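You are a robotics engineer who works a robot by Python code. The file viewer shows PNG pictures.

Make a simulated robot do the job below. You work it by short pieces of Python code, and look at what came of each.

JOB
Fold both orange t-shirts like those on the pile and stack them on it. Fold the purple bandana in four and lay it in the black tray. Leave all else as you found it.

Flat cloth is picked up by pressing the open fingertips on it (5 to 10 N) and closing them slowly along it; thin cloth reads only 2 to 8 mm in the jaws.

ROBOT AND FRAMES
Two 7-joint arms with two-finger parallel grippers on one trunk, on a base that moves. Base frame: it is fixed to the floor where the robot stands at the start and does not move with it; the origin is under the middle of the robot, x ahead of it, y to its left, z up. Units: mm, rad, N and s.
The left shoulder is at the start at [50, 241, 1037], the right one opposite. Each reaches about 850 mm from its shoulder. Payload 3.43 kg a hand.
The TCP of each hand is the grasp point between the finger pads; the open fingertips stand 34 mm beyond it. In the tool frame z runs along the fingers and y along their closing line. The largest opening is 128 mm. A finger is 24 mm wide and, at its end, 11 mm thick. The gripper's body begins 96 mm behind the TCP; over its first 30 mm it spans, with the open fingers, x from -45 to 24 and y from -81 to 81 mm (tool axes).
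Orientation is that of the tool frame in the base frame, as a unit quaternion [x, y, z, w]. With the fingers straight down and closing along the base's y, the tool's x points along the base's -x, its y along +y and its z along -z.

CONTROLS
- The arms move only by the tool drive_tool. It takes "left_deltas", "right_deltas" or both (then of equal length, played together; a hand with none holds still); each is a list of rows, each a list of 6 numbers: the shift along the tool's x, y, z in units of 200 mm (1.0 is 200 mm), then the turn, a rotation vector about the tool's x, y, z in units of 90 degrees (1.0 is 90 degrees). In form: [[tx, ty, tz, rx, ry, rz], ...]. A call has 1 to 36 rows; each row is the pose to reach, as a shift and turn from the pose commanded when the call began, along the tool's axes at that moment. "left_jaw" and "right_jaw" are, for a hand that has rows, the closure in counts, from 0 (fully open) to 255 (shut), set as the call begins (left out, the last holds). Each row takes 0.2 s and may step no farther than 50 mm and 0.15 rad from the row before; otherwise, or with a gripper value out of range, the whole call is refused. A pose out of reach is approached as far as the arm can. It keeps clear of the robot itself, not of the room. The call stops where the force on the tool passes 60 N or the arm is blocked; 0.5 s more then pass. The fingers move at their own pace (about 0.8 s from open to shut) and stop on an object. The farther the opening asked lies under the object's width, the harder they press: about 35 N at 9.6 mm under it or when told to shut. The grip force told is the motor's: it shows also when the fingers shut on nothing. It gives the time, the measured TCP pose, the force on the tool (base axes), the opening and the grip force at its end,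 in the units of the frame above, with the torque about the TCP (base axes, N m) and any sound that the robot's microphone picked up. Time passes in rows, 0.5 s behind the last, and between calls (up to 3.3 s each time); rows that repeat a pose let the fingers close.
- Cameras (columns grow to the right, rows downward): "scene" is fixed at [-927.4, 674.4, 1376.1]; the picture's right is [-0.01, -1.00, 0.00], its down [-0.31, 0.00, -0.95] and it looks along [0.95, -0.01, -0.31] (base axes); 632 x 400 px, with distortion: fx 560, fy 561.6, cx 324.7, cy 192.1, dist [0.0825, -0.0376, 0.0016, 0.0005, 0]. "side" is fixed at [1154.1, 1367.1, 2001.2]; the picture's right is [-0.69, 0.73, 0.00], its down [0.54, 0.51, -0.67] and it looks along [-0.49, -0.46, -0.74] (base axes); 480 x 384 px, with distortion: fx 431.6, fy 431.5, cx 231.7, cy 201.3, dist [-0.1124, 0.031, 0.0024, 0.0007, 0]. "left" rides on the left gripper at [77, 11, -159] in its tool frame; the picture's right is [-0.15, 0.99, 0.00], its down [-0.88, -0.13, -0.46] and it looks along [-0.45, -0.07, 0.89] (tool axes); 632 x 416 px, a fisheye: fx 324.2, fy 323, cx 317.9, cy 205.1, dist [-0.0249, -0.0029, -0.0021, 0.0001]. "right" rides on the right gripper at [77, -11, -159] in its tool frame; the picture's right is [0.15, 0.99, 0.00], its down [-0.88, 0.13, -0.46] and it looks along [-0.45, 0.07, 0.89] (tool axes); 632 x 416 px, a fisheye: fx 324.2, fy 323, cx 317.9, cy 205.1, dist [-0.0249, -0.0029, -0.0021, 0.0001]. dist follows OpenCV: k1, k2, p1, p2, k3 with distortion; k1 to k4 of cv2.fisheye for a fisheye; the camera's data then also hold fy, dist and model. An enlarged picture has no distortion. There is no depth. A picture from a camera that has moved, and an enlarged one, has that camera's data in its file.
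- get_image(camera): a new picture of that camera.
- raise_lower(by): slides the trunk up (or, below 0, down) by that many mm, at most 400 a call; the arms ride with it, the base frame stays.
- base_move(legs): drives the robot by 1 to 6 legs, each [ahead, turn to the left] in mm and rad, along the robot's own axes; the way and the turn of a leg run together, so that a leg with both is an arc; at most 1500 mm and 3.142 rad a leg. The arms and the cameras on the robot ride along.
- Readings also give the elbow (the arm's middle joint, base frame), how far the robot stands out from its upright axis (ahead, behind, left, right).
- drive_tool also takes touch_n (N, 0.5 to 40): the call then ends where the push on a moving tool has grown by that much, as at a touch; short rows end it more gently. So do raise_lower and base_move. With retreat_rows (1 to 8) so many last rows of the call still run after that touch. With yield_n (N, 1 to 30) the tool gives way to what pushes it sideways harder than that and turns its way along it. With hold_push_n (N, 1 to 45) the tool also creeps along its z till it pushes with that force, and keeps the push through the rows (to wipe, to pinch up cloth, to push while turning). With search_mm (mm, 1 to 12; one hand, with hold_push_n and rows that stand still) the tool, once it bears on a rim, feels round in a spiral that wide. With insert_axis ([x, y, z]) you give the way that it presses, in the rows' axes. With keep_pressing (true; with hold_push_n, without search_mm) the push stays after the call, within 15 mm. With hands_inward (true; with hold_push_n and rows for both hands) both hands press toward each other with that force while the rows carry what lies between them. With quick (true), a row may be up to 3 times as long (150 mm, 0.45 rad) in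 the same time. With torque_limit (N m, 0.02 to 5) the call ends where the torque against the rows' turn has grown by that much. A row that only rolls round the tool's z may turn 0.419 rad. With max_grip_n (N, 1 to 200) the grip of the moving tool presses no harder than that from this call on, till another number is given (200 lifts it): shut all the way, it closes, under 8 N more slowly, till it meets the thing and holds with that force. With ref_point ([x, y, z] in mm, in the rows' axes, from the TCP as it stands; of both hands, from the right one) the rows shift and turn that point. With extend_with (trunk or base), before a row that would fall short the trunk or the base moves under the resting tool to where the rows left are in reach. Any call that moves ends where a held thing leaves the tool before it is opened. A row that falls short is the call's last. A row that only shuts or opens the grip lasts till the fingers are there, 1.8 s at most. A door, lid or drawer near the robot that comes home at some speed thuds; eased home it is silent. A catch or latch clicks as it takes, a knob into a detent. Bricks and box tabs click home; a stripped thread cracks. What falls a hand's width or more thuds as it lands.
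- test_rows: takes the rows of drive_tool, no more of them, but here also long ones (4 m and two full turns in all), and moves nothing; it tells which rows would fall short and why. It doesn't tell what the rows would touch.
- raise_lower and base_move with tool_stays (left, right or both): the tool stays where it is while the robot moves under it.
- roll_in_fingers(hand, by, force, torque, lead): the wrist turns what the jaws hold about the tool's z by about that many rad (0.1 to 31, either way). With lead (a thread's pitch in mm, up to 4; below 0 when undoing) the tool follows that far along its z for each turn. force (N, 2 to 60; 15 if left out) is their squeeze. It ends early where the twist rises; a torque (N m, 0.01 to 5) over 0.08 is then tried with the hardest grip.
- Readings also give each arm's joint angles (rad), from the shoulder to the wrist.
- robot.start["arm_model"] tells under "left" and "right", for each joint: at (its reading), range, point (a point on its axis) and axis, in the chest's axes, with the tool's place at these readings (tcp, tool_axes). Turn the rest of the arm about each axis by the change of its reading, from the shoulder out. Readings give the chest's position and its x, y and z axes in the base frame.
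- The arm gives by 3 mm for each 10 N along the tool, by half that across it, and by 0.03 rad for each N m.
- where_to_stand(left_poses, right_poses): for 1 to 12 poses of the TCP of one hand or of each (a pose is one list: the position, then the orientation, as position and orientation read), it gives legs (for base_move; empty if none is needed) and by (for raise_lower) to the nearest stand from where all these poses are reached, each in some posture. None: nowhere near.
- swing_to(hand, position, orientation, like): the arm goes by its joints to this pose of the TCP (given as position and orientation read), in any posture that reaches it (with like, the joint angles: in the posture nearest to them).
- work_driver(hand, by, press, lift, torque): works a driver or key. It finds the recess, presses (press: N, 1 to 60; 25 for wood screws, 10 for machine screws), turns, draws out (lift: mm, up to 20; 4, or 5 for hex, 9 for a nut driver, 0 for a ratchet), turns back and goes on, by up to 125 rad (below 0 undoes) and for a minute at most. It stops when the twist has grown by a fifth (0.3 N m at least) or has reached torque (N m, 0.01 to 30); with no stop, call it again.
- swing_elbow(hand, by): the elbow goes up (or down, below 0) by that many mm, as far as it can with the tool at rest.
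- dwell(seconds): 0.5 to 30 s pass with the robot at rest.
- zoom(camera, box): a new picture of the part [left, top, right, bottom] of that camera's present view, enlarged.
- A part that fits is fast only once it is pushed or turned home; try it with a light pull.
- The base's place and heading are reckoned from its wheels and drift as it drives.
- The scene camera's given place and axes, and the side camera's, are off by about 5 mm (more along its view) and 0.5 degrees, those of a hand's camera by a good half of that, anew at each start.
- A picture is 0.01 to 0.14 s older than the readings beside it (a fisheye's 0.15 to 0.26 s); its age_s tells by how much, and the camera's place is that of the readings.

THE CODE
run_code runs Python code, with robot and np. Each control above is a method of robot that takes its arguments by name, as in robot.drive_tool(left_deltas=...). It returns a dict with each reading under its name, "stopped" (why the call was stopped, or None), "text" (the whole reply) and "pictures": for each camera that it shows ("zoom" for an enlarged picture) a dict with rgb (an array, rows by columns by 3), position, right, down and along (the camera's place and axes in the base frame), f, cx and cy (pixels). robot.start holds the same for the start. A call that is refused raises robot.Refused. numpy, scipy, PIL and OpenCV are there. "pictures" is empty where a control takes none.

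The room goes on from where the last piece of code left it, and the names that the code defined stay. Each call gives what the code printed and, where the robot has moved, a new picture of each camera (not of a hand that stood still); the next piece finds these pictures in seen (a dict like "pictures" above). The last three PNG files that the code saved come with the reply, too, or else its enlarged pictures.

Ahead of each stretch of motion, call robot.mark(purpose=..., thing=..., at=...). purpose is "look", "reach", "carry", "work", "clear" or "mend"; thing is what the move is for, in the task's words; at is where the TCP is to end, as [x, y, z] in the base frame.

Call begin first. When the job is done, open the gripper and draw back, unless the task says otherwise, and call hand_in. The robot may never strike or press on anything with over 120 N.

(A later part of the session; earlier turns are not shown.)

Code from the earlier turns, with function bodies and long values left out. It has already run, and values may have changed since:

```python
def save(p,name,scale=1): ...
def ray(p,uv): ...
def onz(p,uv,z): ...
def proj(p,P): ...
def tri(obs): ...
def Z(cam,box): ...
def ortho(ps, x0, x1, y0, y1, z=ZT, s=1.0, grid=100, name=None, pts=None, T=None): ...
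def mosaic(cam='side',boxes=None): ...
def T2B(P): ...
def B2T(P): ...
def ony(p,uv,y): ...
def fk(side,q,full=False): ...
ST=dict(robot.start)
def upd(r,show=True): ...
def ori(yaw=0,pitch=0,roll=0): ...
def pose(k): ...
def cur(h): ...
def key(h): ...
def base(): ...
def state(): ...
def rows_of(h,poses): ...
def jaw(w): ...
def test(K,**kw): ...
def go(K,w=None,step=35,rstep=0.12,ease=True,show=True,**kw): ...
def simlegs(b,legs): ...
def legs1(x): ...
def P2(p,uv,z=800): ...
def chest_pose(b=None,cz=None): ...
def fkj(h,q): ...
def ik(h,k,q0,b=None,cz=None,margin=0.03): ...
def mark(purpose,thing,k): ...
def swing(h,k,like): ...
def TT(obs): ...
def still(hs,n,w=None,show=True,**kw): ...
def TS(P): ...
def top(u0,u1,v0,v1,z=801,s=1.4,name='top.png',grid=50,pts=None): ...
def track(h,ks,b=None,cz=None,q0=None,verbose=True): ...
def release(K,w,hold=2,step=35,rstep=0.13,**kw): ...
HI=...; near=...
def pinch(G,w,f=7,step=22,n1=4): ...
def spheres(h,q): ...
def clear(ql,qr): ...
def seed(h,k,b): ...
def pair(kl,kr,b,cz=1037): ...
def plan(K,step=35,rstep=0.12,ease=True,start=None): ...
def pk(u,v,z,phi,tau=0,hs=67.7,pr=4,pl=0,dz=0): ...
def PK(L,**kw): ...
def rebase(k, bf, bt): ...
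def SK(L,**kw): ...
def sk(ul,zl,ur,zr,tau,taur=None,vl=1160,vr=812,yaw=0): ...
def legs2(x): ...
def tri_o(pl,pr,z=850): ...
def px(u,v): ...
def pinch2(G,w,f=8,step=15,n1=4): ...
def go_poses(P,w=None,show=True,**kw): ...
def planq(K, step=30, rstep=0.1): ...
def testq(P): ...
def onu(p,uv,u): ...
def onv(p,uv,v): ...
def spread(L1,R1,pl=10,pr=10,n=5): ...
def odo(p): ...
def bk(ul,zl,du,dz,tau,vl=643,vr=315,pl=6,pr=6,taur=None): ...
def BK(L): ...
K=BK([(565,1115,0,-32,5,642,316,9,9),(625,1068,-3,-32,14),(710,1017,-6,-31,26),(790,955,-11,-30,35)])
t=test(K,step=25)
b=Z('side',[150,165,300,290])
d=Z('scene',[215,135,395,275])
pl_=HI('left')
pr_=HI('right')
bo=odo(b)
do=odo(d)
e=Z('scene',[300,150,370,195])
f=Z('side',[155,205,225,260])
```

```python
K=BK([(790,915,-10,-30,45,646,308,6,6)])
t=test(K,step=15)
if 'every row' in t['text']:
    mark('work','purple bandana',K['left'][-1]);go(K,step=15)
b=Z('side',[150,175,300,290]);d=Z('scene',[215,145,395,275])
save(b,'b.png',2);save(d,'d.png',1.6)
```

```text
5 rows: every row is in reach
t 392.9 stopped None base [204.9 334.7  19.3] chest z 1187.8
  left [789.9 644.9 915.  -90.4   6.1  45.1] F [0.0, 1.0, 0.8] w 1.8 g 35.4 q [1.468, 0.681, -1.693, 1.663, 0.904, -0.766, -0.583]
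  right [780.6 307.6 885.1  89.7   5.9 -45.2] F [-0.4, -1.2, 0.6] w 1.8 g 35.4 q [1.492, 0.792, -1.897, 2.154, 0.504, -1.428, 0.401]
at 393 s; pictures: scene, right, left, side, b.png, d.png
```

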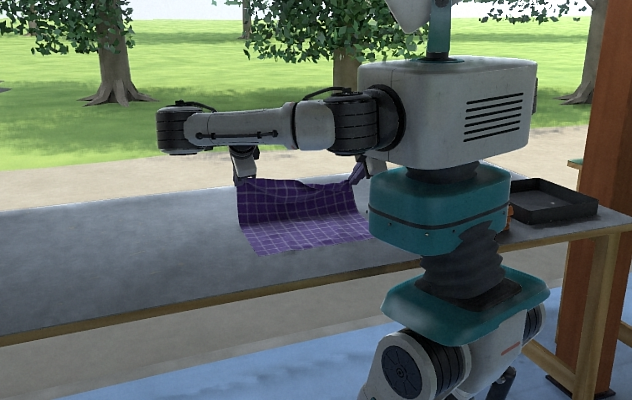

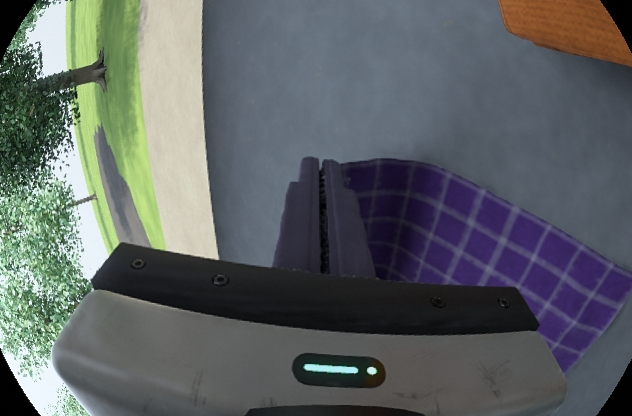

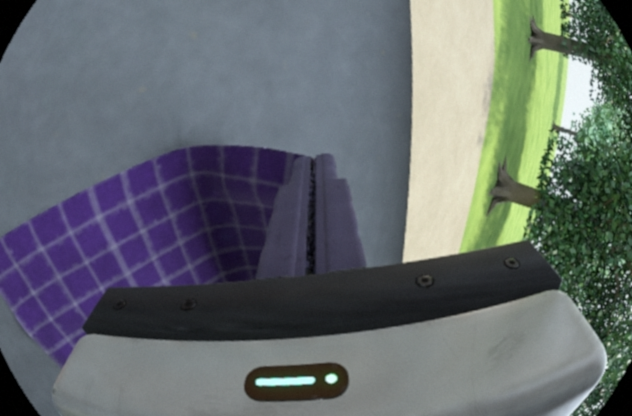

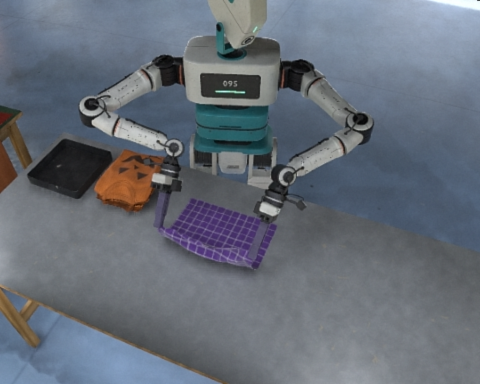

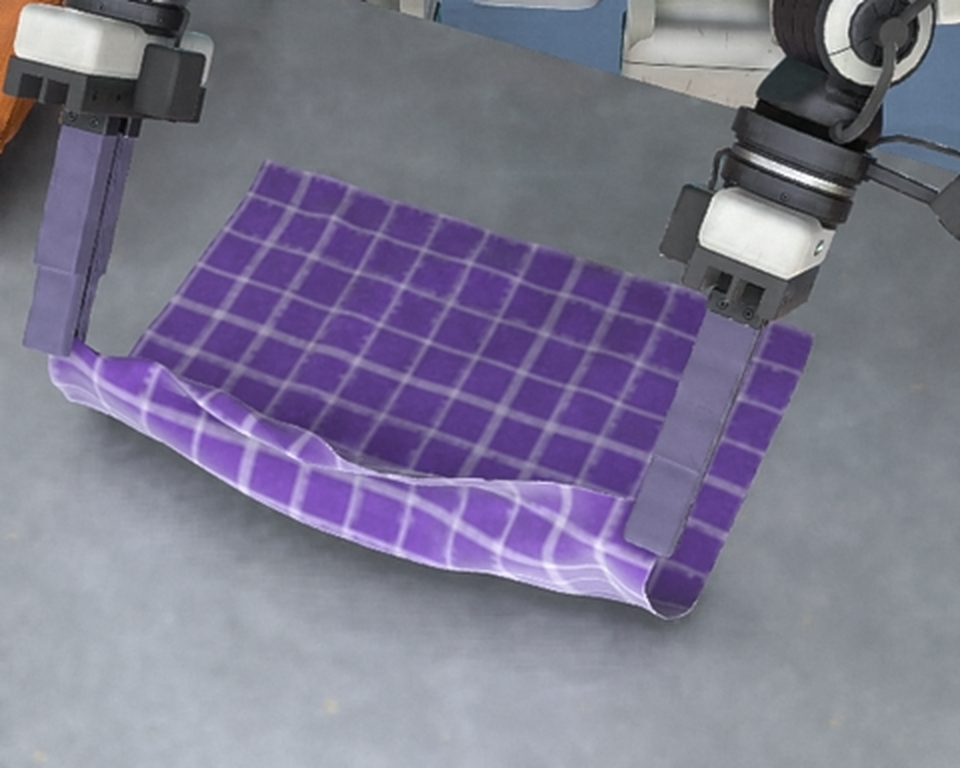

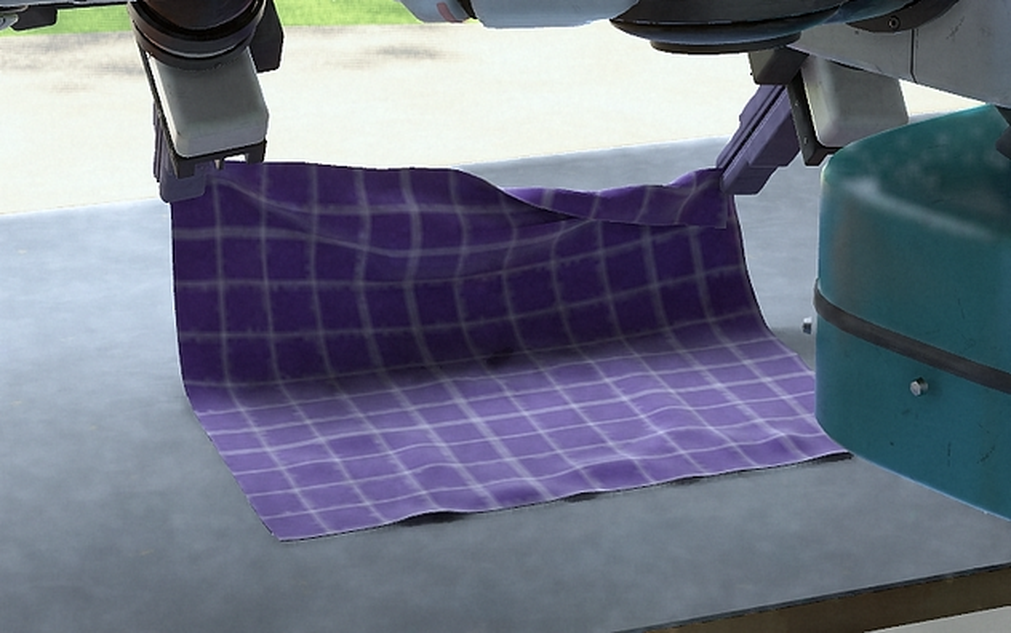

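```python
K={'left':[(740,646,897,-90,5,45),(670,646,873,-90,4,45),(620,646,850,-90,3,45),(595,646,828,-90,2,45)],
   'right':[(748,308,870,90,5,-35),(695,308,855,90,4,-10),(650,309,843,90,3,20),(628,309,828,90,2,35)]}
t=test(K,step=22)
K2={'left':K['left']+[(568,646,812,-90,0,48),(545,646,830,-90,0,48)],'right':K['right']+[(600,309,812,90,0,38)]}
t2=test(K2,step=22)
```

```text
15 rows: every row is in reach
Traceback (most recent call last):
  File "code118", line 5, in <module>
    t2=test(K2,step=22)
  File "code9", line 48, in test
    P=plan(K,**kw);n=len(next(iter(P.values())))
  File "code40", line 9, in plan
    return _plan0(K,step,rstep,ease,start)
  File "code9", line 29, in plan
    d=np.max([np.maximum(np.linalg.norm(np.diff(a[:,:3],axis=0),axis=1)/step,np.radians(np.linalg.norm(np.diff(a[:,3:],axis=0),axis=1))/rstep) for a in A.values()],axis=0)
ValueError: setting an array element with a sequence. The requested array has an inhomogeneous shape after 1 dimensions. The detected shape was (2,) + inhomogeneous part.
at 393 s; pictures: scene, side
```

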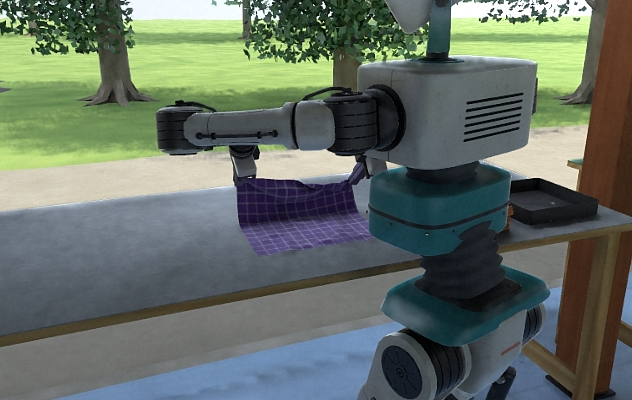

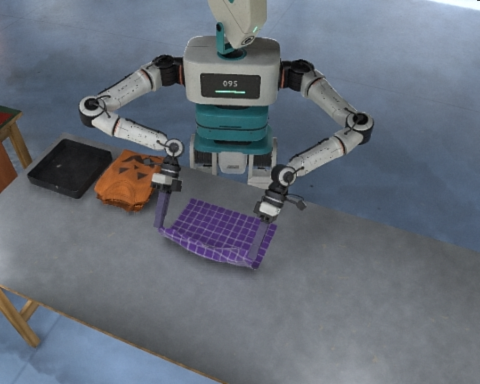

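```python
K2['right'].append((615,309,830,90,0,38))
t2=test(K2,step=22)
if 'every row' in t['text'] and 'every row' in t2['text']:
    mark('work','purple bandana',K['left'][-1]);go(K,step=22)
    b=Z('side',[160,170,300,270]);d=Z('scene',[215,175,395,285])
    save(b,'b.png',2);save(d,'d.png',1.6)
    top(480,800,270,690,s=2);
```

```text
18 rows: every row is in reach
t 396.5 stopped None base [204.9 334.7  19.3] chest z 1186.9
  left [595.1 646.1 828.3 -89.8   2.2  44.9] F [-0.1, 1.6, 0.0] w 1.8 g 34.8 q [1.157, 1.073, -1.789, 2.272, 0.229, -0.918, -0.197]
  right [627.6 309.5 828.2  90.2   2.5  35.1] F [-0.5, -0.5, 1.3] w 1.8 g 35.5 q [1.36, 0.62, -1.681, 1.347, 2.002, -1.587, -0.571]
at 396 s; pictures: scene, right, left, side, b.png, d.png, top.png
```

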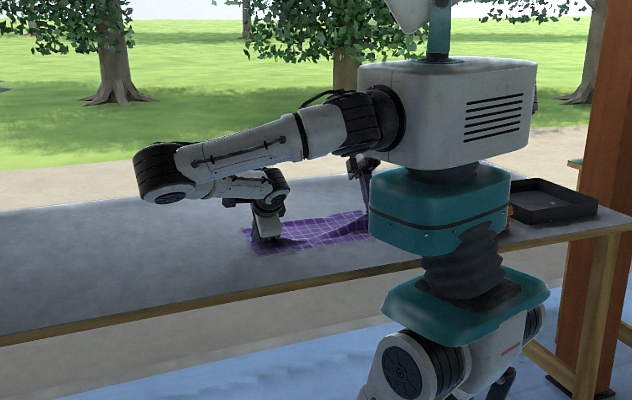

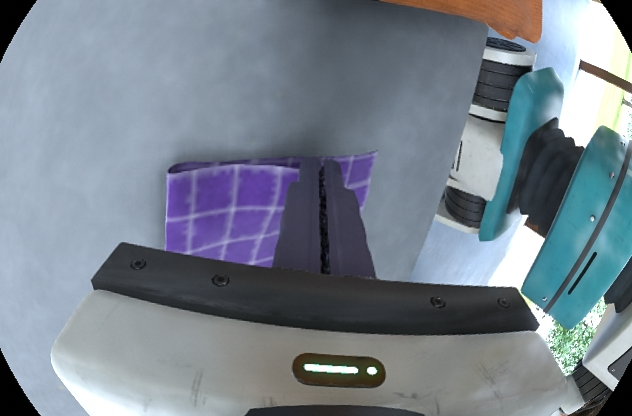

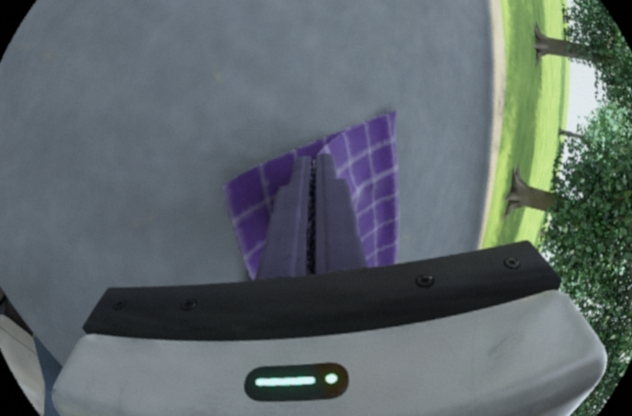

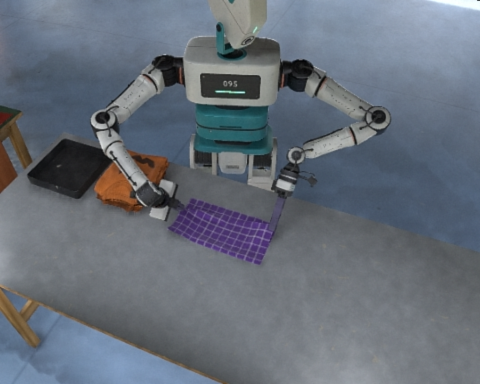

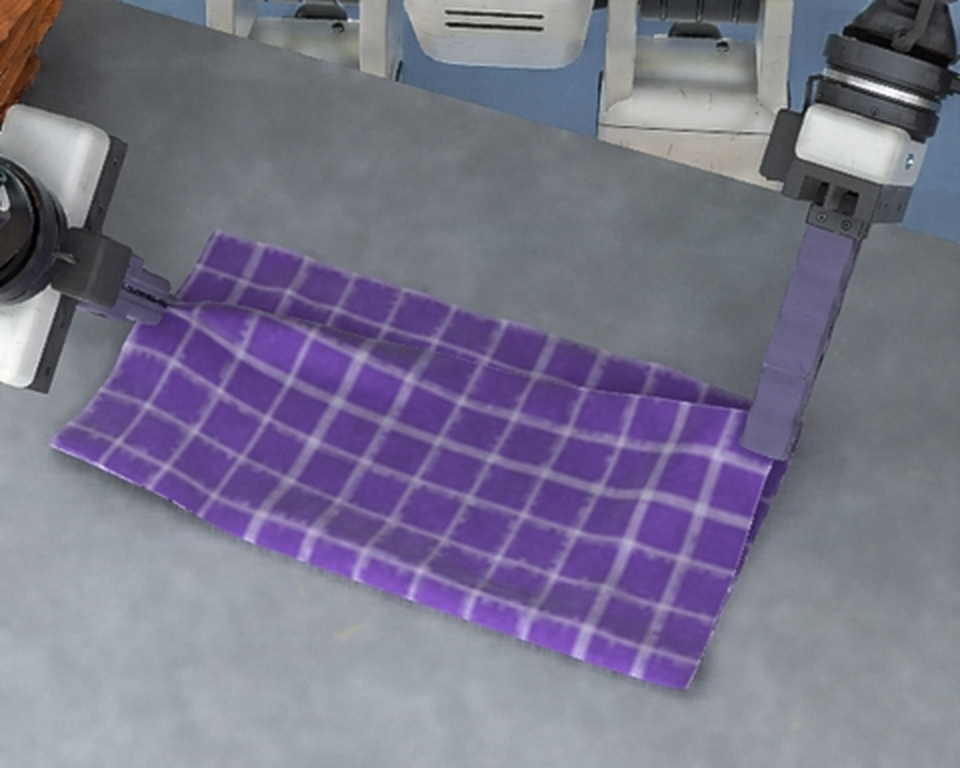

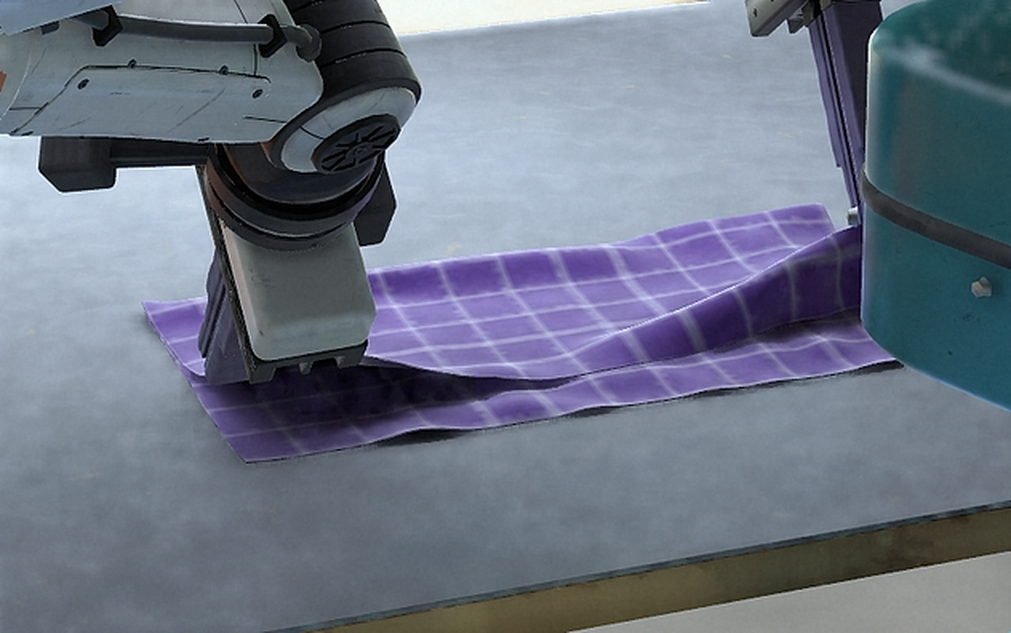

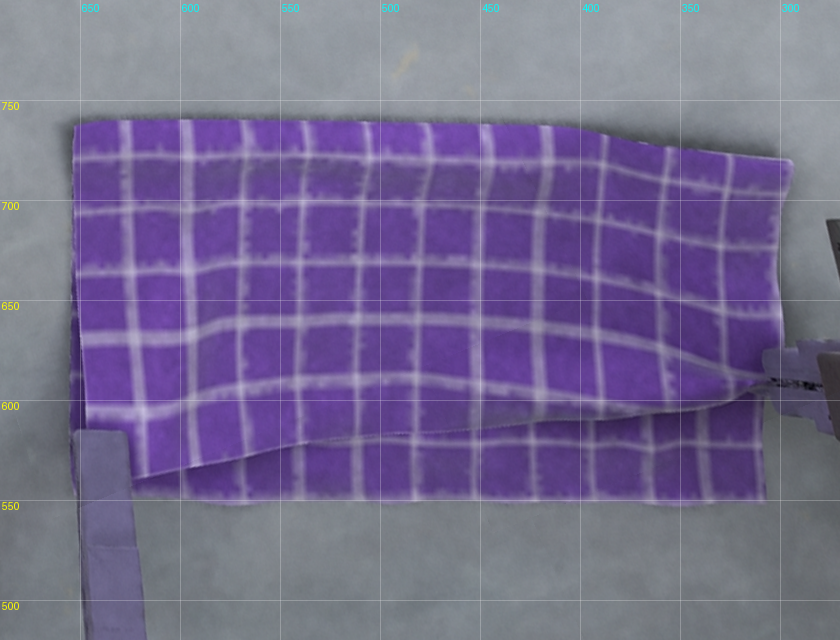

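```python
K={'left':[(578,646,822,-90,1,48),(572,646,817,-90,0,50)],
   'right':[(611,310,827,90,1,38),(613,310,815,90,0,25)]}
t=test(K,step=12)
if 'every row' in t['text']:
    mark('work','purple bandana',K['left'][-1]);go(K,step=12)
    b=Z('side',[160,170,300,270]);d=Z('scene',[215,175,395,285])
    save(d,'d.png',1.6);save(Z('right',[240,100,420,240]),'r.png')
    top(480,800,270,690,s=2);
```

```text
5 rows: every row is in reach
t 397.9 stopped None base [204.9 334.7  19.3] chest z 1189.4
  left [571.7 646.1 816.  -90.1  -0.   50.1] F [-0.6, 1.2, -0.6] w 1.8 g 35.6 q [1.0, 1.117, -1.808, 2.307, -0.103, -0.93, -0.075]
  right [613.8 309.8 814.5  89.9  -0.   25.1] F [-1.6, -1.0, 1.3] w 1.8 g 35.4 q [1.393, 0.672, -1.731, 1.592, 1.843, -1.447, -0.365]
at 398 s; pictures: scene, right, left, side, d.png, r.png, top.png
```

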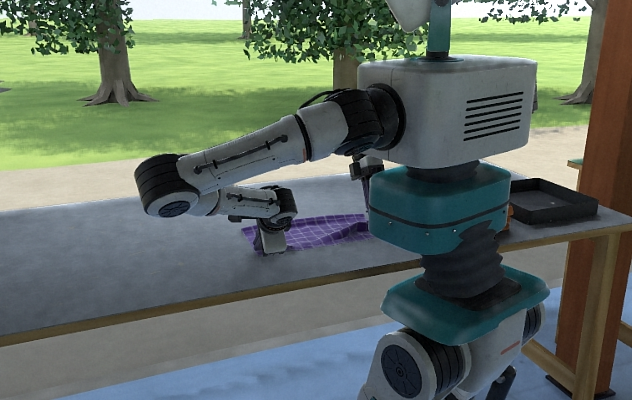

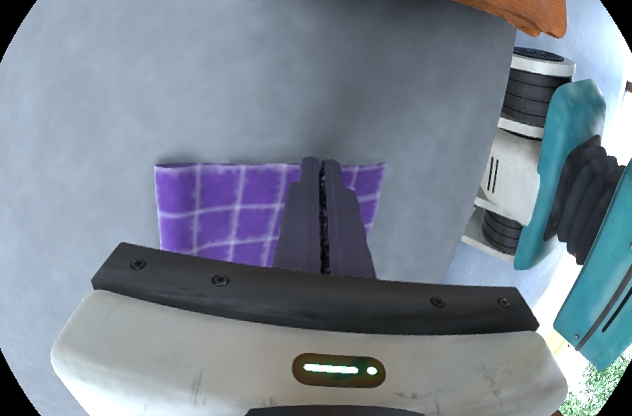

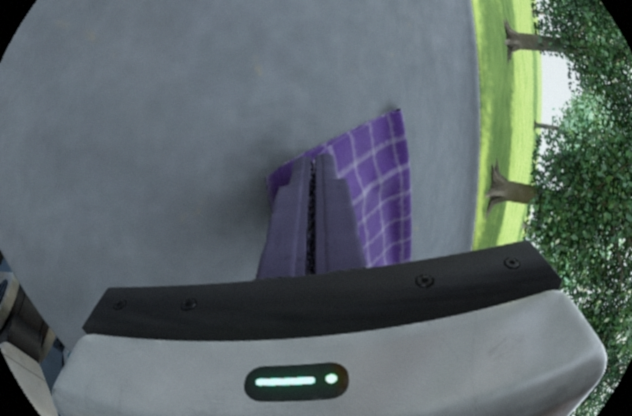

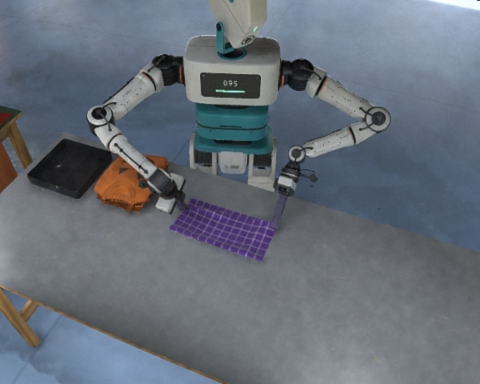

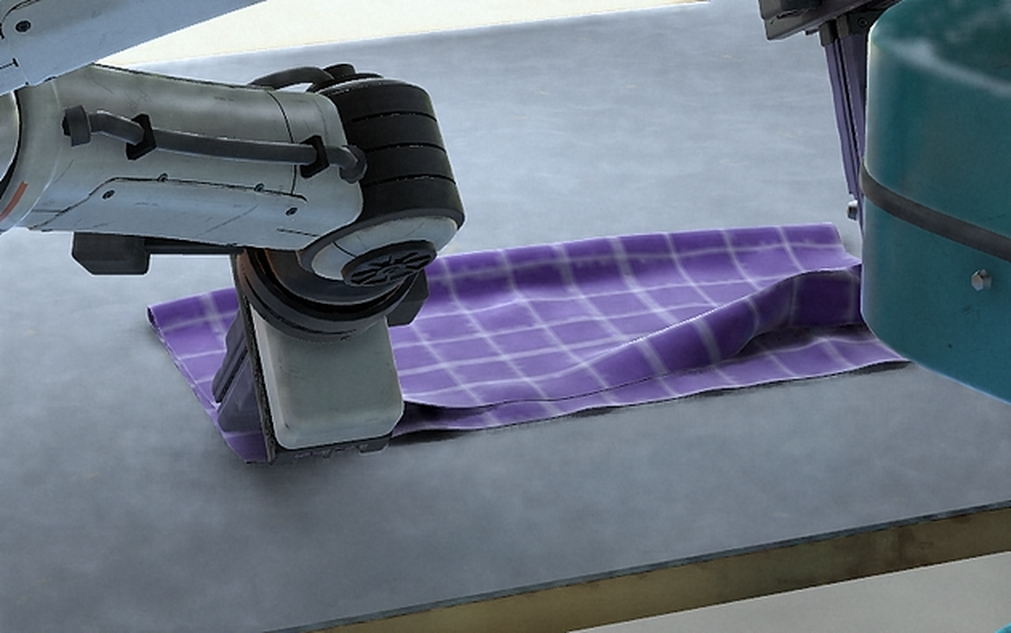

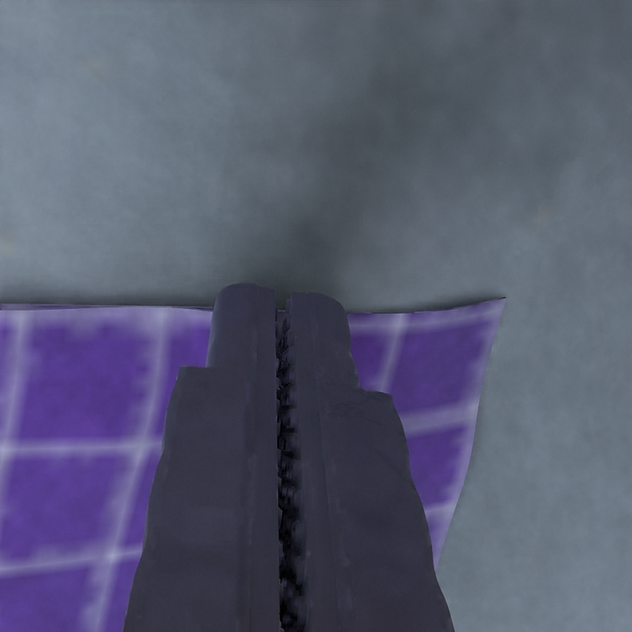

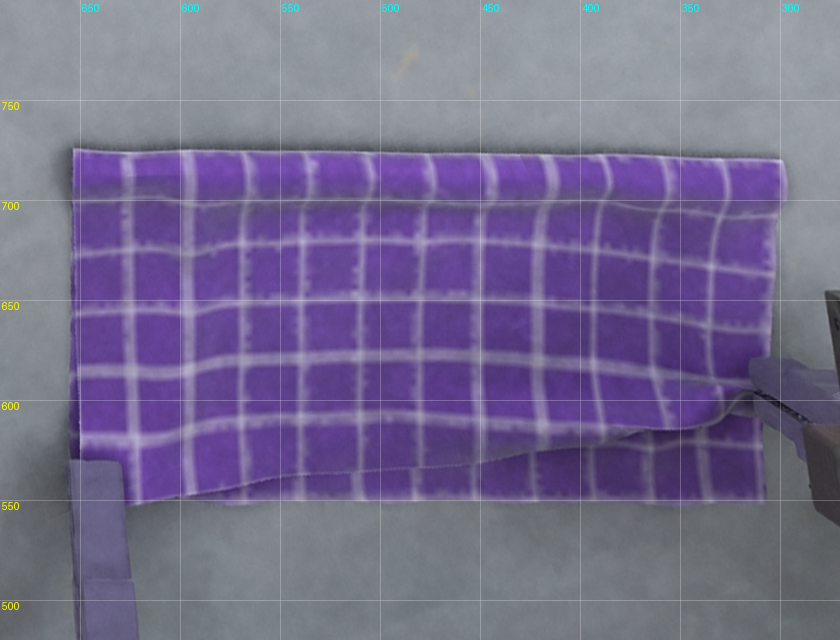

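```python
b0=base()
for phi,pl,pr in ((180,4,0),(180,0,0),(0,0,4)):
    for z,cz in ((802,1189),(802,1100),(1090,1189)):
        kl,kr=pk(638,481,z,phi,0,hs=72,pr=pr,pl=pl)
        r=pair(kl,kr,b0,cz);print(phi,z,cz,r[:3],np.round(r[3],2),np.round(r[4],2))
print([j['range'] for j in robot.start['arm_model']['right']['joints']] if 'joints' in robot.start['arm_model']['right'] else robot.start['arm_model']['right'])
print(ST['text'])
```

```text
180 802 1189 (0.0, 0.0, array([ 47., 120.])) [ 1.56  0.27 -1.94  1.82  1.39 -1.19  1.27] [ 1.54  0.12 -1.93  1.15  1.7  -1.22 -1.79]
180 802 1100 (0.0, 0.0, array([ 47., 120.])) [ 1.76  0.3  -1.86  1.9   1.6  -1.27  1.24] [ 1.7   0.16 -1.87  1.23  1.78 -1.35 -1.77]
180 1090 1189 (0.0, 0.0, array([ 47., 102.])) [ 2.14  0.31 -1.66  1.74  2.05 -1.54  1.07] [ 2.    0.11 -1.72  1.05  1.99 -1.7  -1.87]
180 802 1189 (0.0, 0.0, array([ 28., 122.])) [ 1.57  0.24 -1.95  1.75  1.5  -1.2   1.19] [ 1.54  0.12 -1.93  1.15  1.7  -1.22 -1.79]
180 802 1100 (0.0, 0.0, array([ 28., 125.])) [ 1.76  0.27 -1.87  1.82  1.7  -1.29  1.16] [ 1.7   0.16 -1.87  1.23  1.78 -1.35 -1.77]
180 1090 1189 (0.0, 0.0, array([ 28., 102.])) [ 2.12  0.28 -1.67  1.66  2.1  -1.59  1.02] [ 2.    0.11 -1.72  1.05  1.99 -1.7  -1.87]
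0 802 1189 (0.0, 0.0, array([ -1., 102.])) [ 1.51 -0.06 -1.93  0.97  1.73 -1.25 -2.47] [ 1.57  0.1  -1.95  1.7   1.45 -1.22  1.96]
0 802 1100 (0.0, 0.0, array([ -3., 106.])) [ 1.67 -0.02 -1.86  1.06  1.81 -1.37 -2.44] [ 1.77  0.13 -1.86  1.76  1.65 -1.3   1.94]
0 1090 1189 (0.0, 0.0, array([-17.,  81.])) [ 1.98 -0.08 -1.71  0.85  1.99 -1.71 -2.55] [ 2.14  0.16 -1.66  1.61  2.06 -1.57  1.76]
{'at': [2.20854, 0.04311, -1.57411, 1.39242, -0.94544, 1.6989, -1.75057], 'range': [[-1.15192, 2.96706], [-0.40143, 2.56563], [-2.56563, 2.56563], [0.03491, 2.51327], [-2.86234, 2.86234], [-2.00713, 2.00713], [-3.00197, 3.00197]], 'point': [[50.0, -176.7, 0.0], [50.0, -241.1, 0.0], [124.6, -245.2, 55.3], [299.6, -234.5, 184.9], [332.3, -145.2, 208.8], [368.7, 53.8, 235.0], [368.8, 53.8, 180.0]], 'axis': [[0.0, -1.0, 0.0], [0.5955, 0.0, -0.8034], [0.8026, -0.043, 0.5949], [-0.5953, 0.0033, 0.8035], [0.1783, 0.9756, 0.1281], [-0.9837, 0.1799, -0.001], [0.001, 0.0002, -1.0]], 'slides': [False, False, False, False, False, False, False], 'tcp': [368.9, 53.8, -1.0], 'tool_axes': [[-1.0, 0.001, -0.001], [0.001, 1.0, 0.0002], [0.001, 0.0002, -1.0]]}
time_s: 397.9
left_position: [277.8, 798.7, 837.8]
left_orientation: [0.514, 0.746, 0.349, 0.24]
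left_wrist_force: [-0.6, 1.2, -0.6]
left_moment: [-0.16, 0.01, 0.06]
left_grip_width: 1.8
left_finger_force: 35.6
left_joint angles: [1.0, 1.117, -1.808, 2.307, -0.103, -0.93, -0.075]
left_elbow: [-122.0, 891.0, 1103.0]
right_position: [475.5, 514.3, 845.3]
right_orientation: [0.804, -0.554, -0.123, 0.179]
right_wrist_force: [-1.6, -1.0, 1.3]
right_moment: [0.17, -0.32, -0.11]
right_grip_width: 1.8
right_finger_force: 35.4
right_joint angles: [1.393, 0.672, -1.731, 1.592, 1.843, -1.447, -0.365]
right_elbow: [573.0, 261.0, 1141.0]
left joints allow a turn about the tool's z of: [3.316, -4.887]
right joints allow a turn about the tool's z of: [3.665, -2.618]
trunk travel left (down, up): [-358.0, 43.0]
robot x, y, heading: [71.3, 385.9, 0.703]
stands out: [540.0, 280.0, 570.0, 480.0]
chest position: [73.6, 387.0, 1189.4]
chest axes: [[0.7635, 0.6458, -0.0001], [-0.6458, 0.7635, 0.0], [0.0001, 0.0001, 1.0]]
at 398 s; pictures: none, as the robot has not moved
```

```python
K={'left':[(552,650,832,-90,0,50),(540,640,865,-80,0,40)],
   'right':[(614,308,838,90,0,25),(625,315,875,98,0,20)]}
t=test(K,step=20)
if 'every row' in t['text']:
    mark('clear','purple bandana',K['left'][-1]);release(K,14,hold=3,step=20)
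    d=Z('scene',[215,175,395,285]);save(d,'d.png',1.6)
    top(480,800,270,690,s=2);
```

```text
5 rows: every row is in reach
t 400.4 stopped None base [204.9 334.7  19.3] chest z 1189.4
  left [539.9 639.6 866.2 -80.1   0.1  39.9] F [0.8, 1.9, 0.3] w 13.8 g 0.2 q [1.15, 1.056, -1.698, 2.508, 0.351, -1.328, -0.106]
  right [624.9 315.2 875.4  98.1  -0.3  19.6] F [-1.7, 0.0, 1.3] w 13.8 g 0.0 q [1.511, 0.663, -1.677, 1.682, 1.826, -1.56, -0.372]
at 400 s; pictures: scene, right, left, side, d.png, top.png
```

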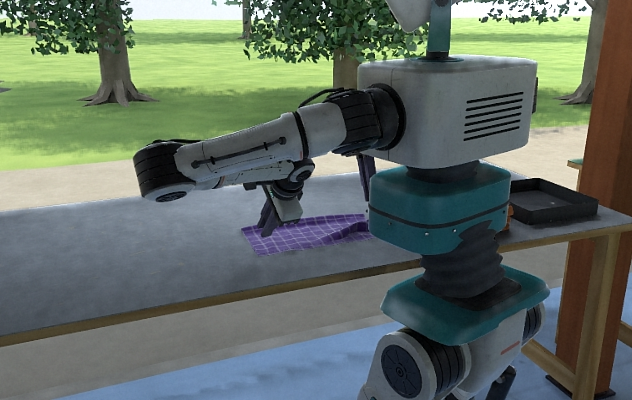

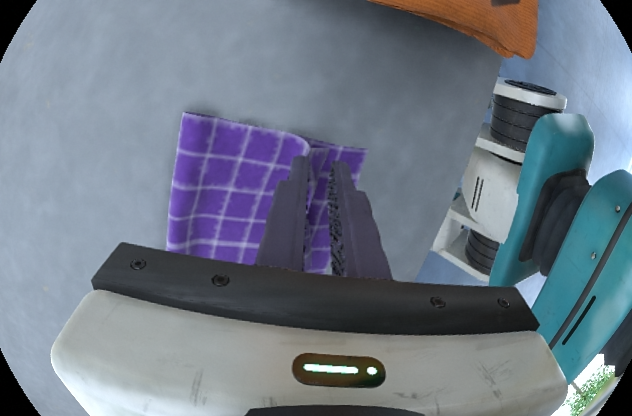

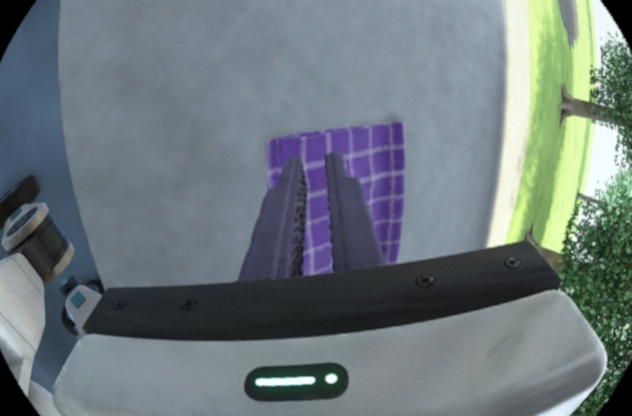

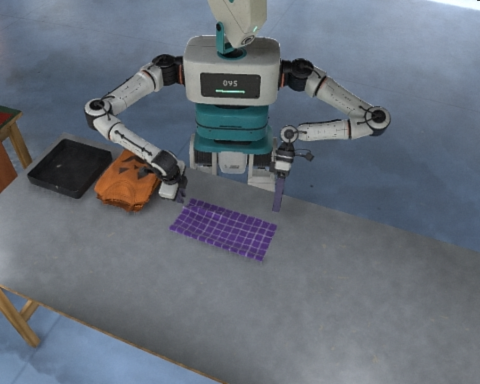

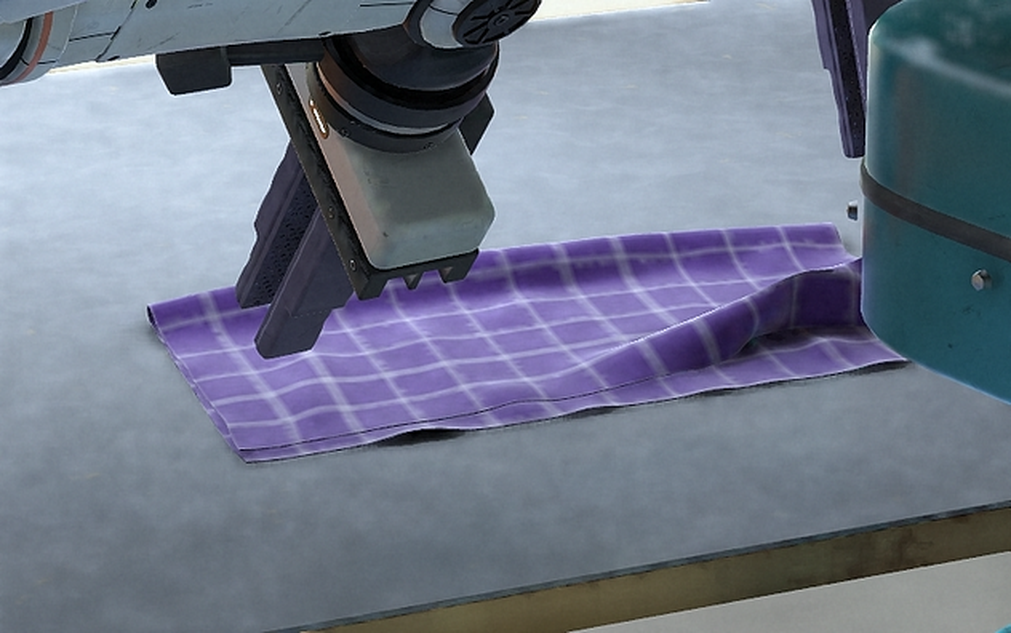

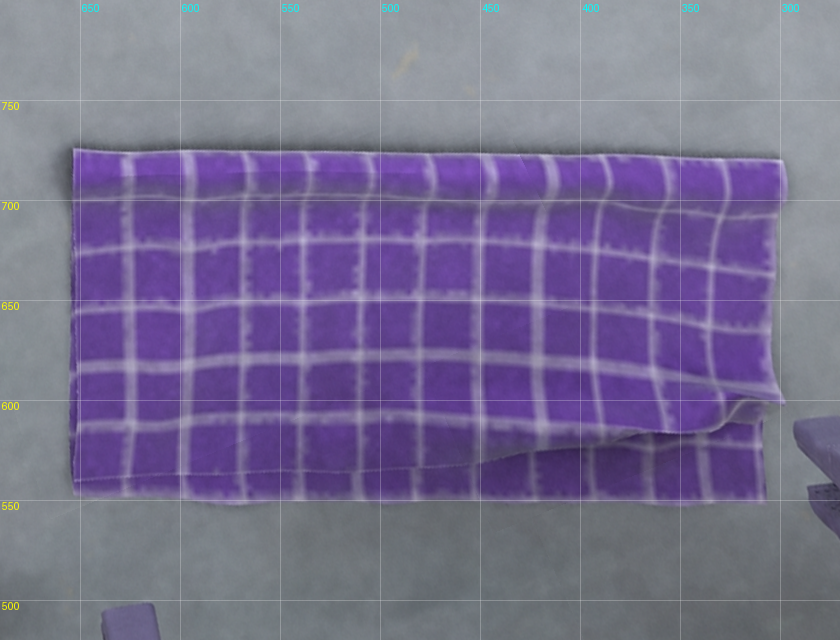

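```python
r=Z('right',[265,105,385,205]);save(r,'r.png',1.3)
f=Z('side',[165,190,215,235]);save(f,'f.png',1.6)
d=Z('scene',[310,200,380,250]);save(d,'d.png',1.6)
```

```text
at 400 s; pictures: r.png, f.png, d.png
```

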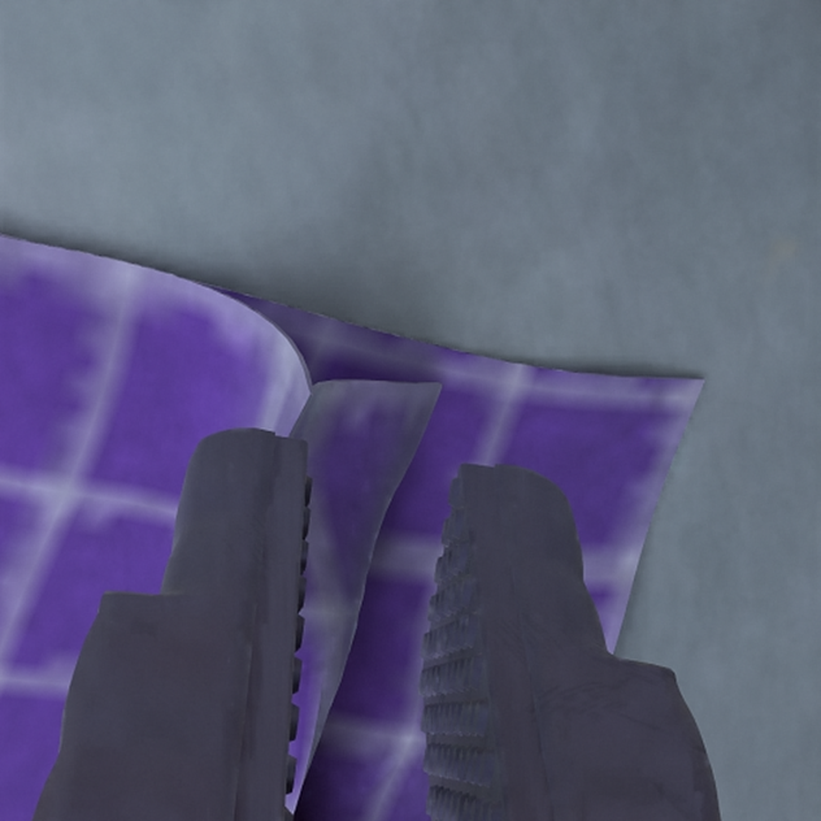

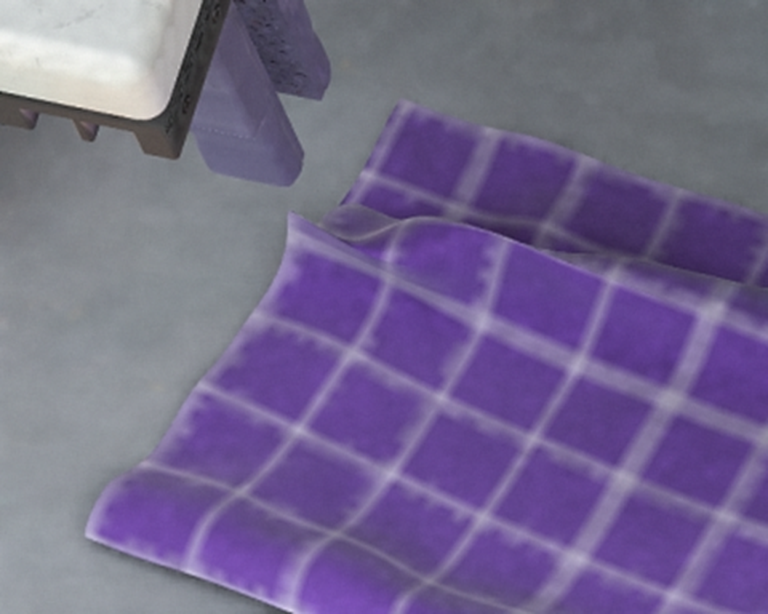

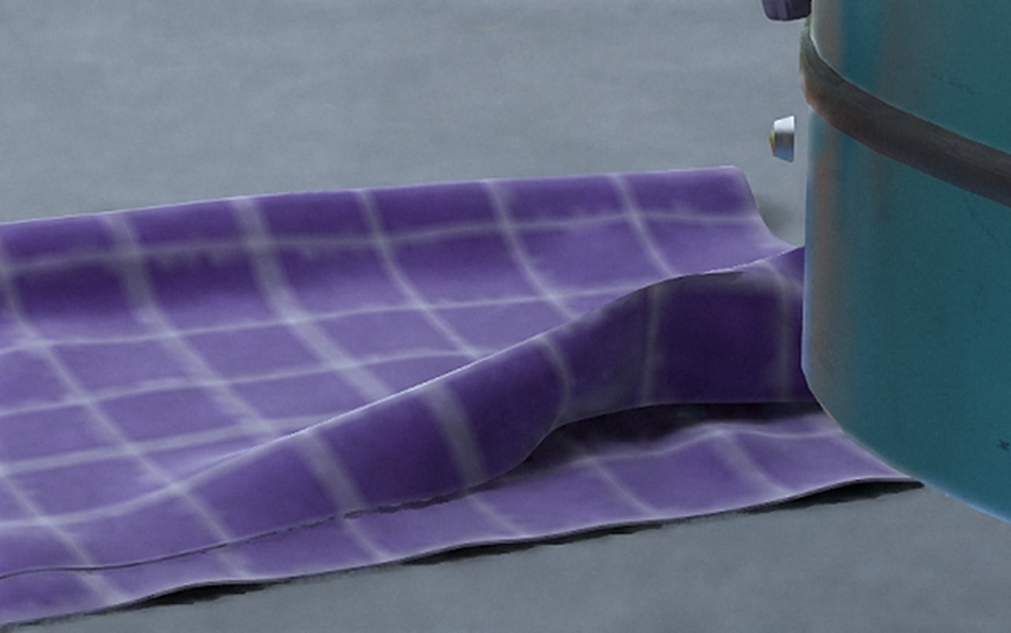

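```python
K={'left':[(540,585,880,-45,3,20),(560,505,865,-8,4,3),(568,480,835,0,3,0)],
   'right':[(675,375,888,135,0,8),(708,455,868,172,0,1),(708,480,835,180,0,0)]}
for a_,b_ in zip(K['left'],K['right']): print(pair(a_,b_,base(),1189)[:3])
t=test(K,step=30,rstep=0.13)
if 'every row' in t['text']:
    mark('reach','purple bandana',K['left'][-1]);go(K,w=44,step=30,rstep=0.13)
    near('left',580,480,z=802,R=110,s=3);near('right',700,480,z=804,R=110,s=3)
```

```text
(0.0, 0.0, array([153.,  97.]))
(0.0, 0.0, array([ 57., 122.]))
(0.0, 0.0, array([ 38., 125.]))
14 rows: every row is in reach
t 403.7 stopped None base [204.9 334.7  19.3] chest z 1186.4
  left [568.3 479.7 834.1   0.1   3.2   0.1] F [-1.0, 0.0, -1.4] w 43.8 g 0.1 q [1.154, 0.311, -1.393, 1.847, 1.147, -1.691, 1.133]
  right [707.3 479.9 834.3 180.    0.2  -0. ] F [-0.1, -1.2, 1.9] w 43.8 g 0.1 q [1.484, 0.173, -1.71, 1.218, 1.546, -1.398, -1.752]
at 404 s; pictures: scene, right, left, side, left_o.png, right_o.png
```

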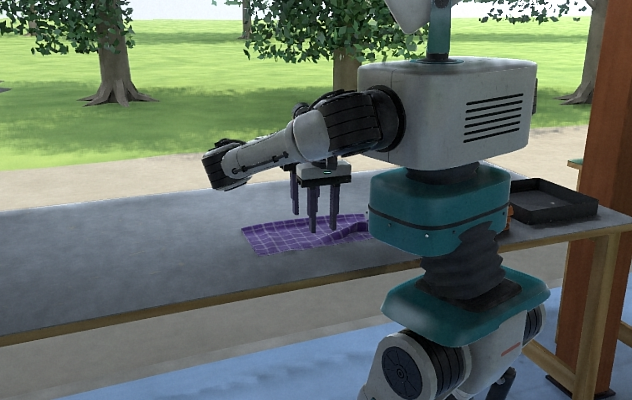

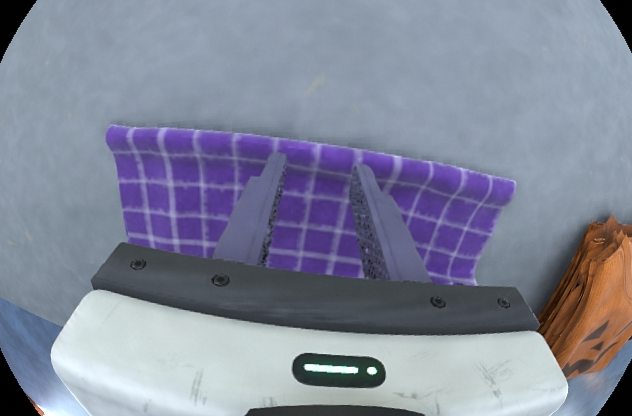

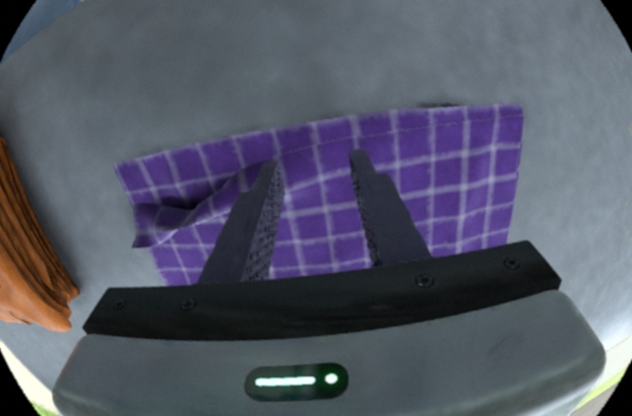

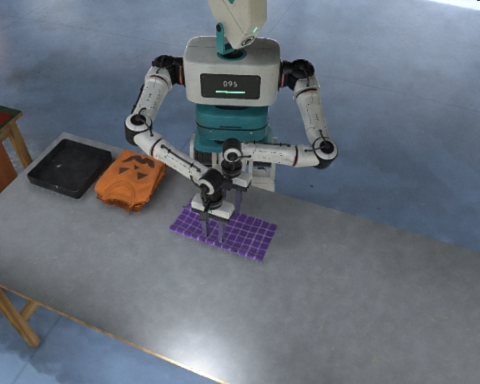

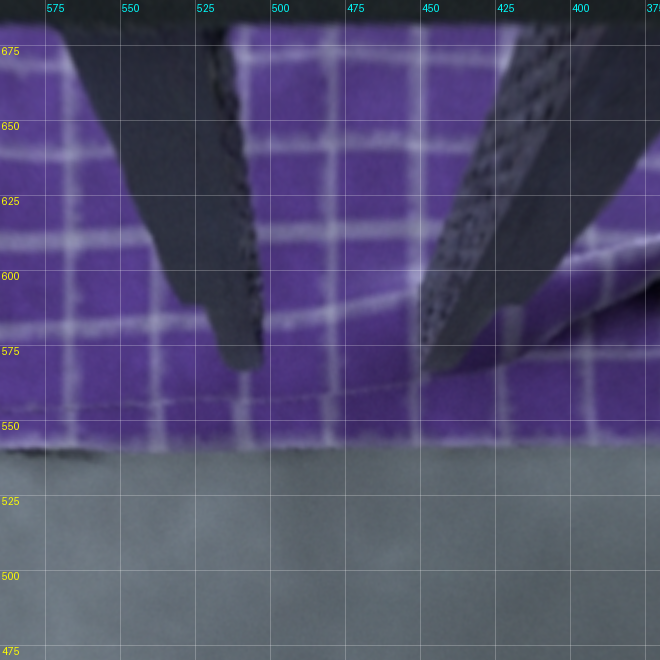

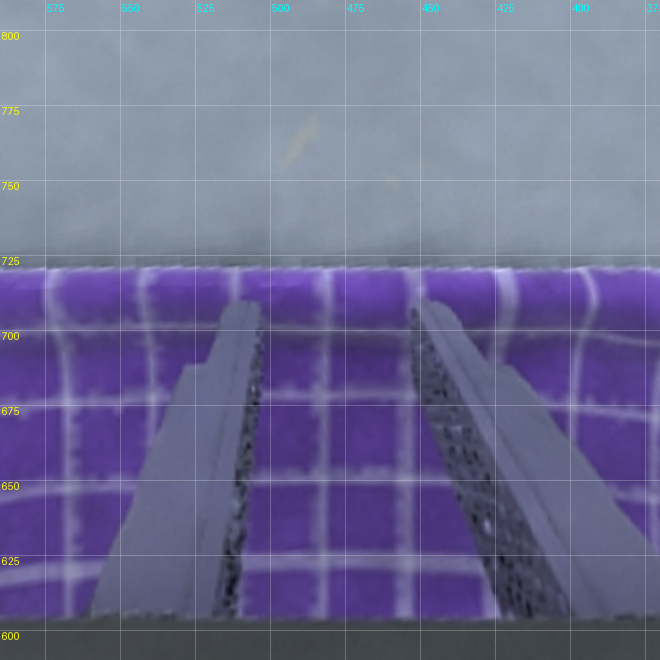

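```python
G={'left':(565,481.5,806,0,3,0),'right':(708,481.5,806,180,0,0)}
mark('reach','purple bandana',G['left'])
pinch2(G,44)
save(Z('left',[190,70,450,260]),'l.png');save(Z('right',[190,70,450,260]),'r.png')
d=Z('scene',[225,185,385,275]);save(d,'d.png',1.6)
```

```text
pressed [(array([565.5, 482.2, 802.1,  -0. ,   2.9,   0.2]), 7.6, 43.8), (array([708.2, 481.2, 801.8, 179.9,  -0. ,  -0.1]), 9.3, 43.8)]
t 410.8 stopped None base [204.9 334.7  19.3] chest z 1186.5
  left [566.7 481.5 802.4  -0.    3.1   0.4] F [0.6, 0.6, 9.2] w 3.0 g 6.3 q [1.101, 0.316, -1.431, 1.815, 1.086, -1.641, 1.108]
  right [ 707.4  481.9  802.  -179.8   -0.1    0. ] F [-1.1, -2.4, 8.4] w 4.8 g 7.4 q [1.421, 0.15, -1.723, 1.169, 1.501, -1.353, -1.77]
at 411 s; pictures: scene, right, left, side, l.png, r.png, d.png
```

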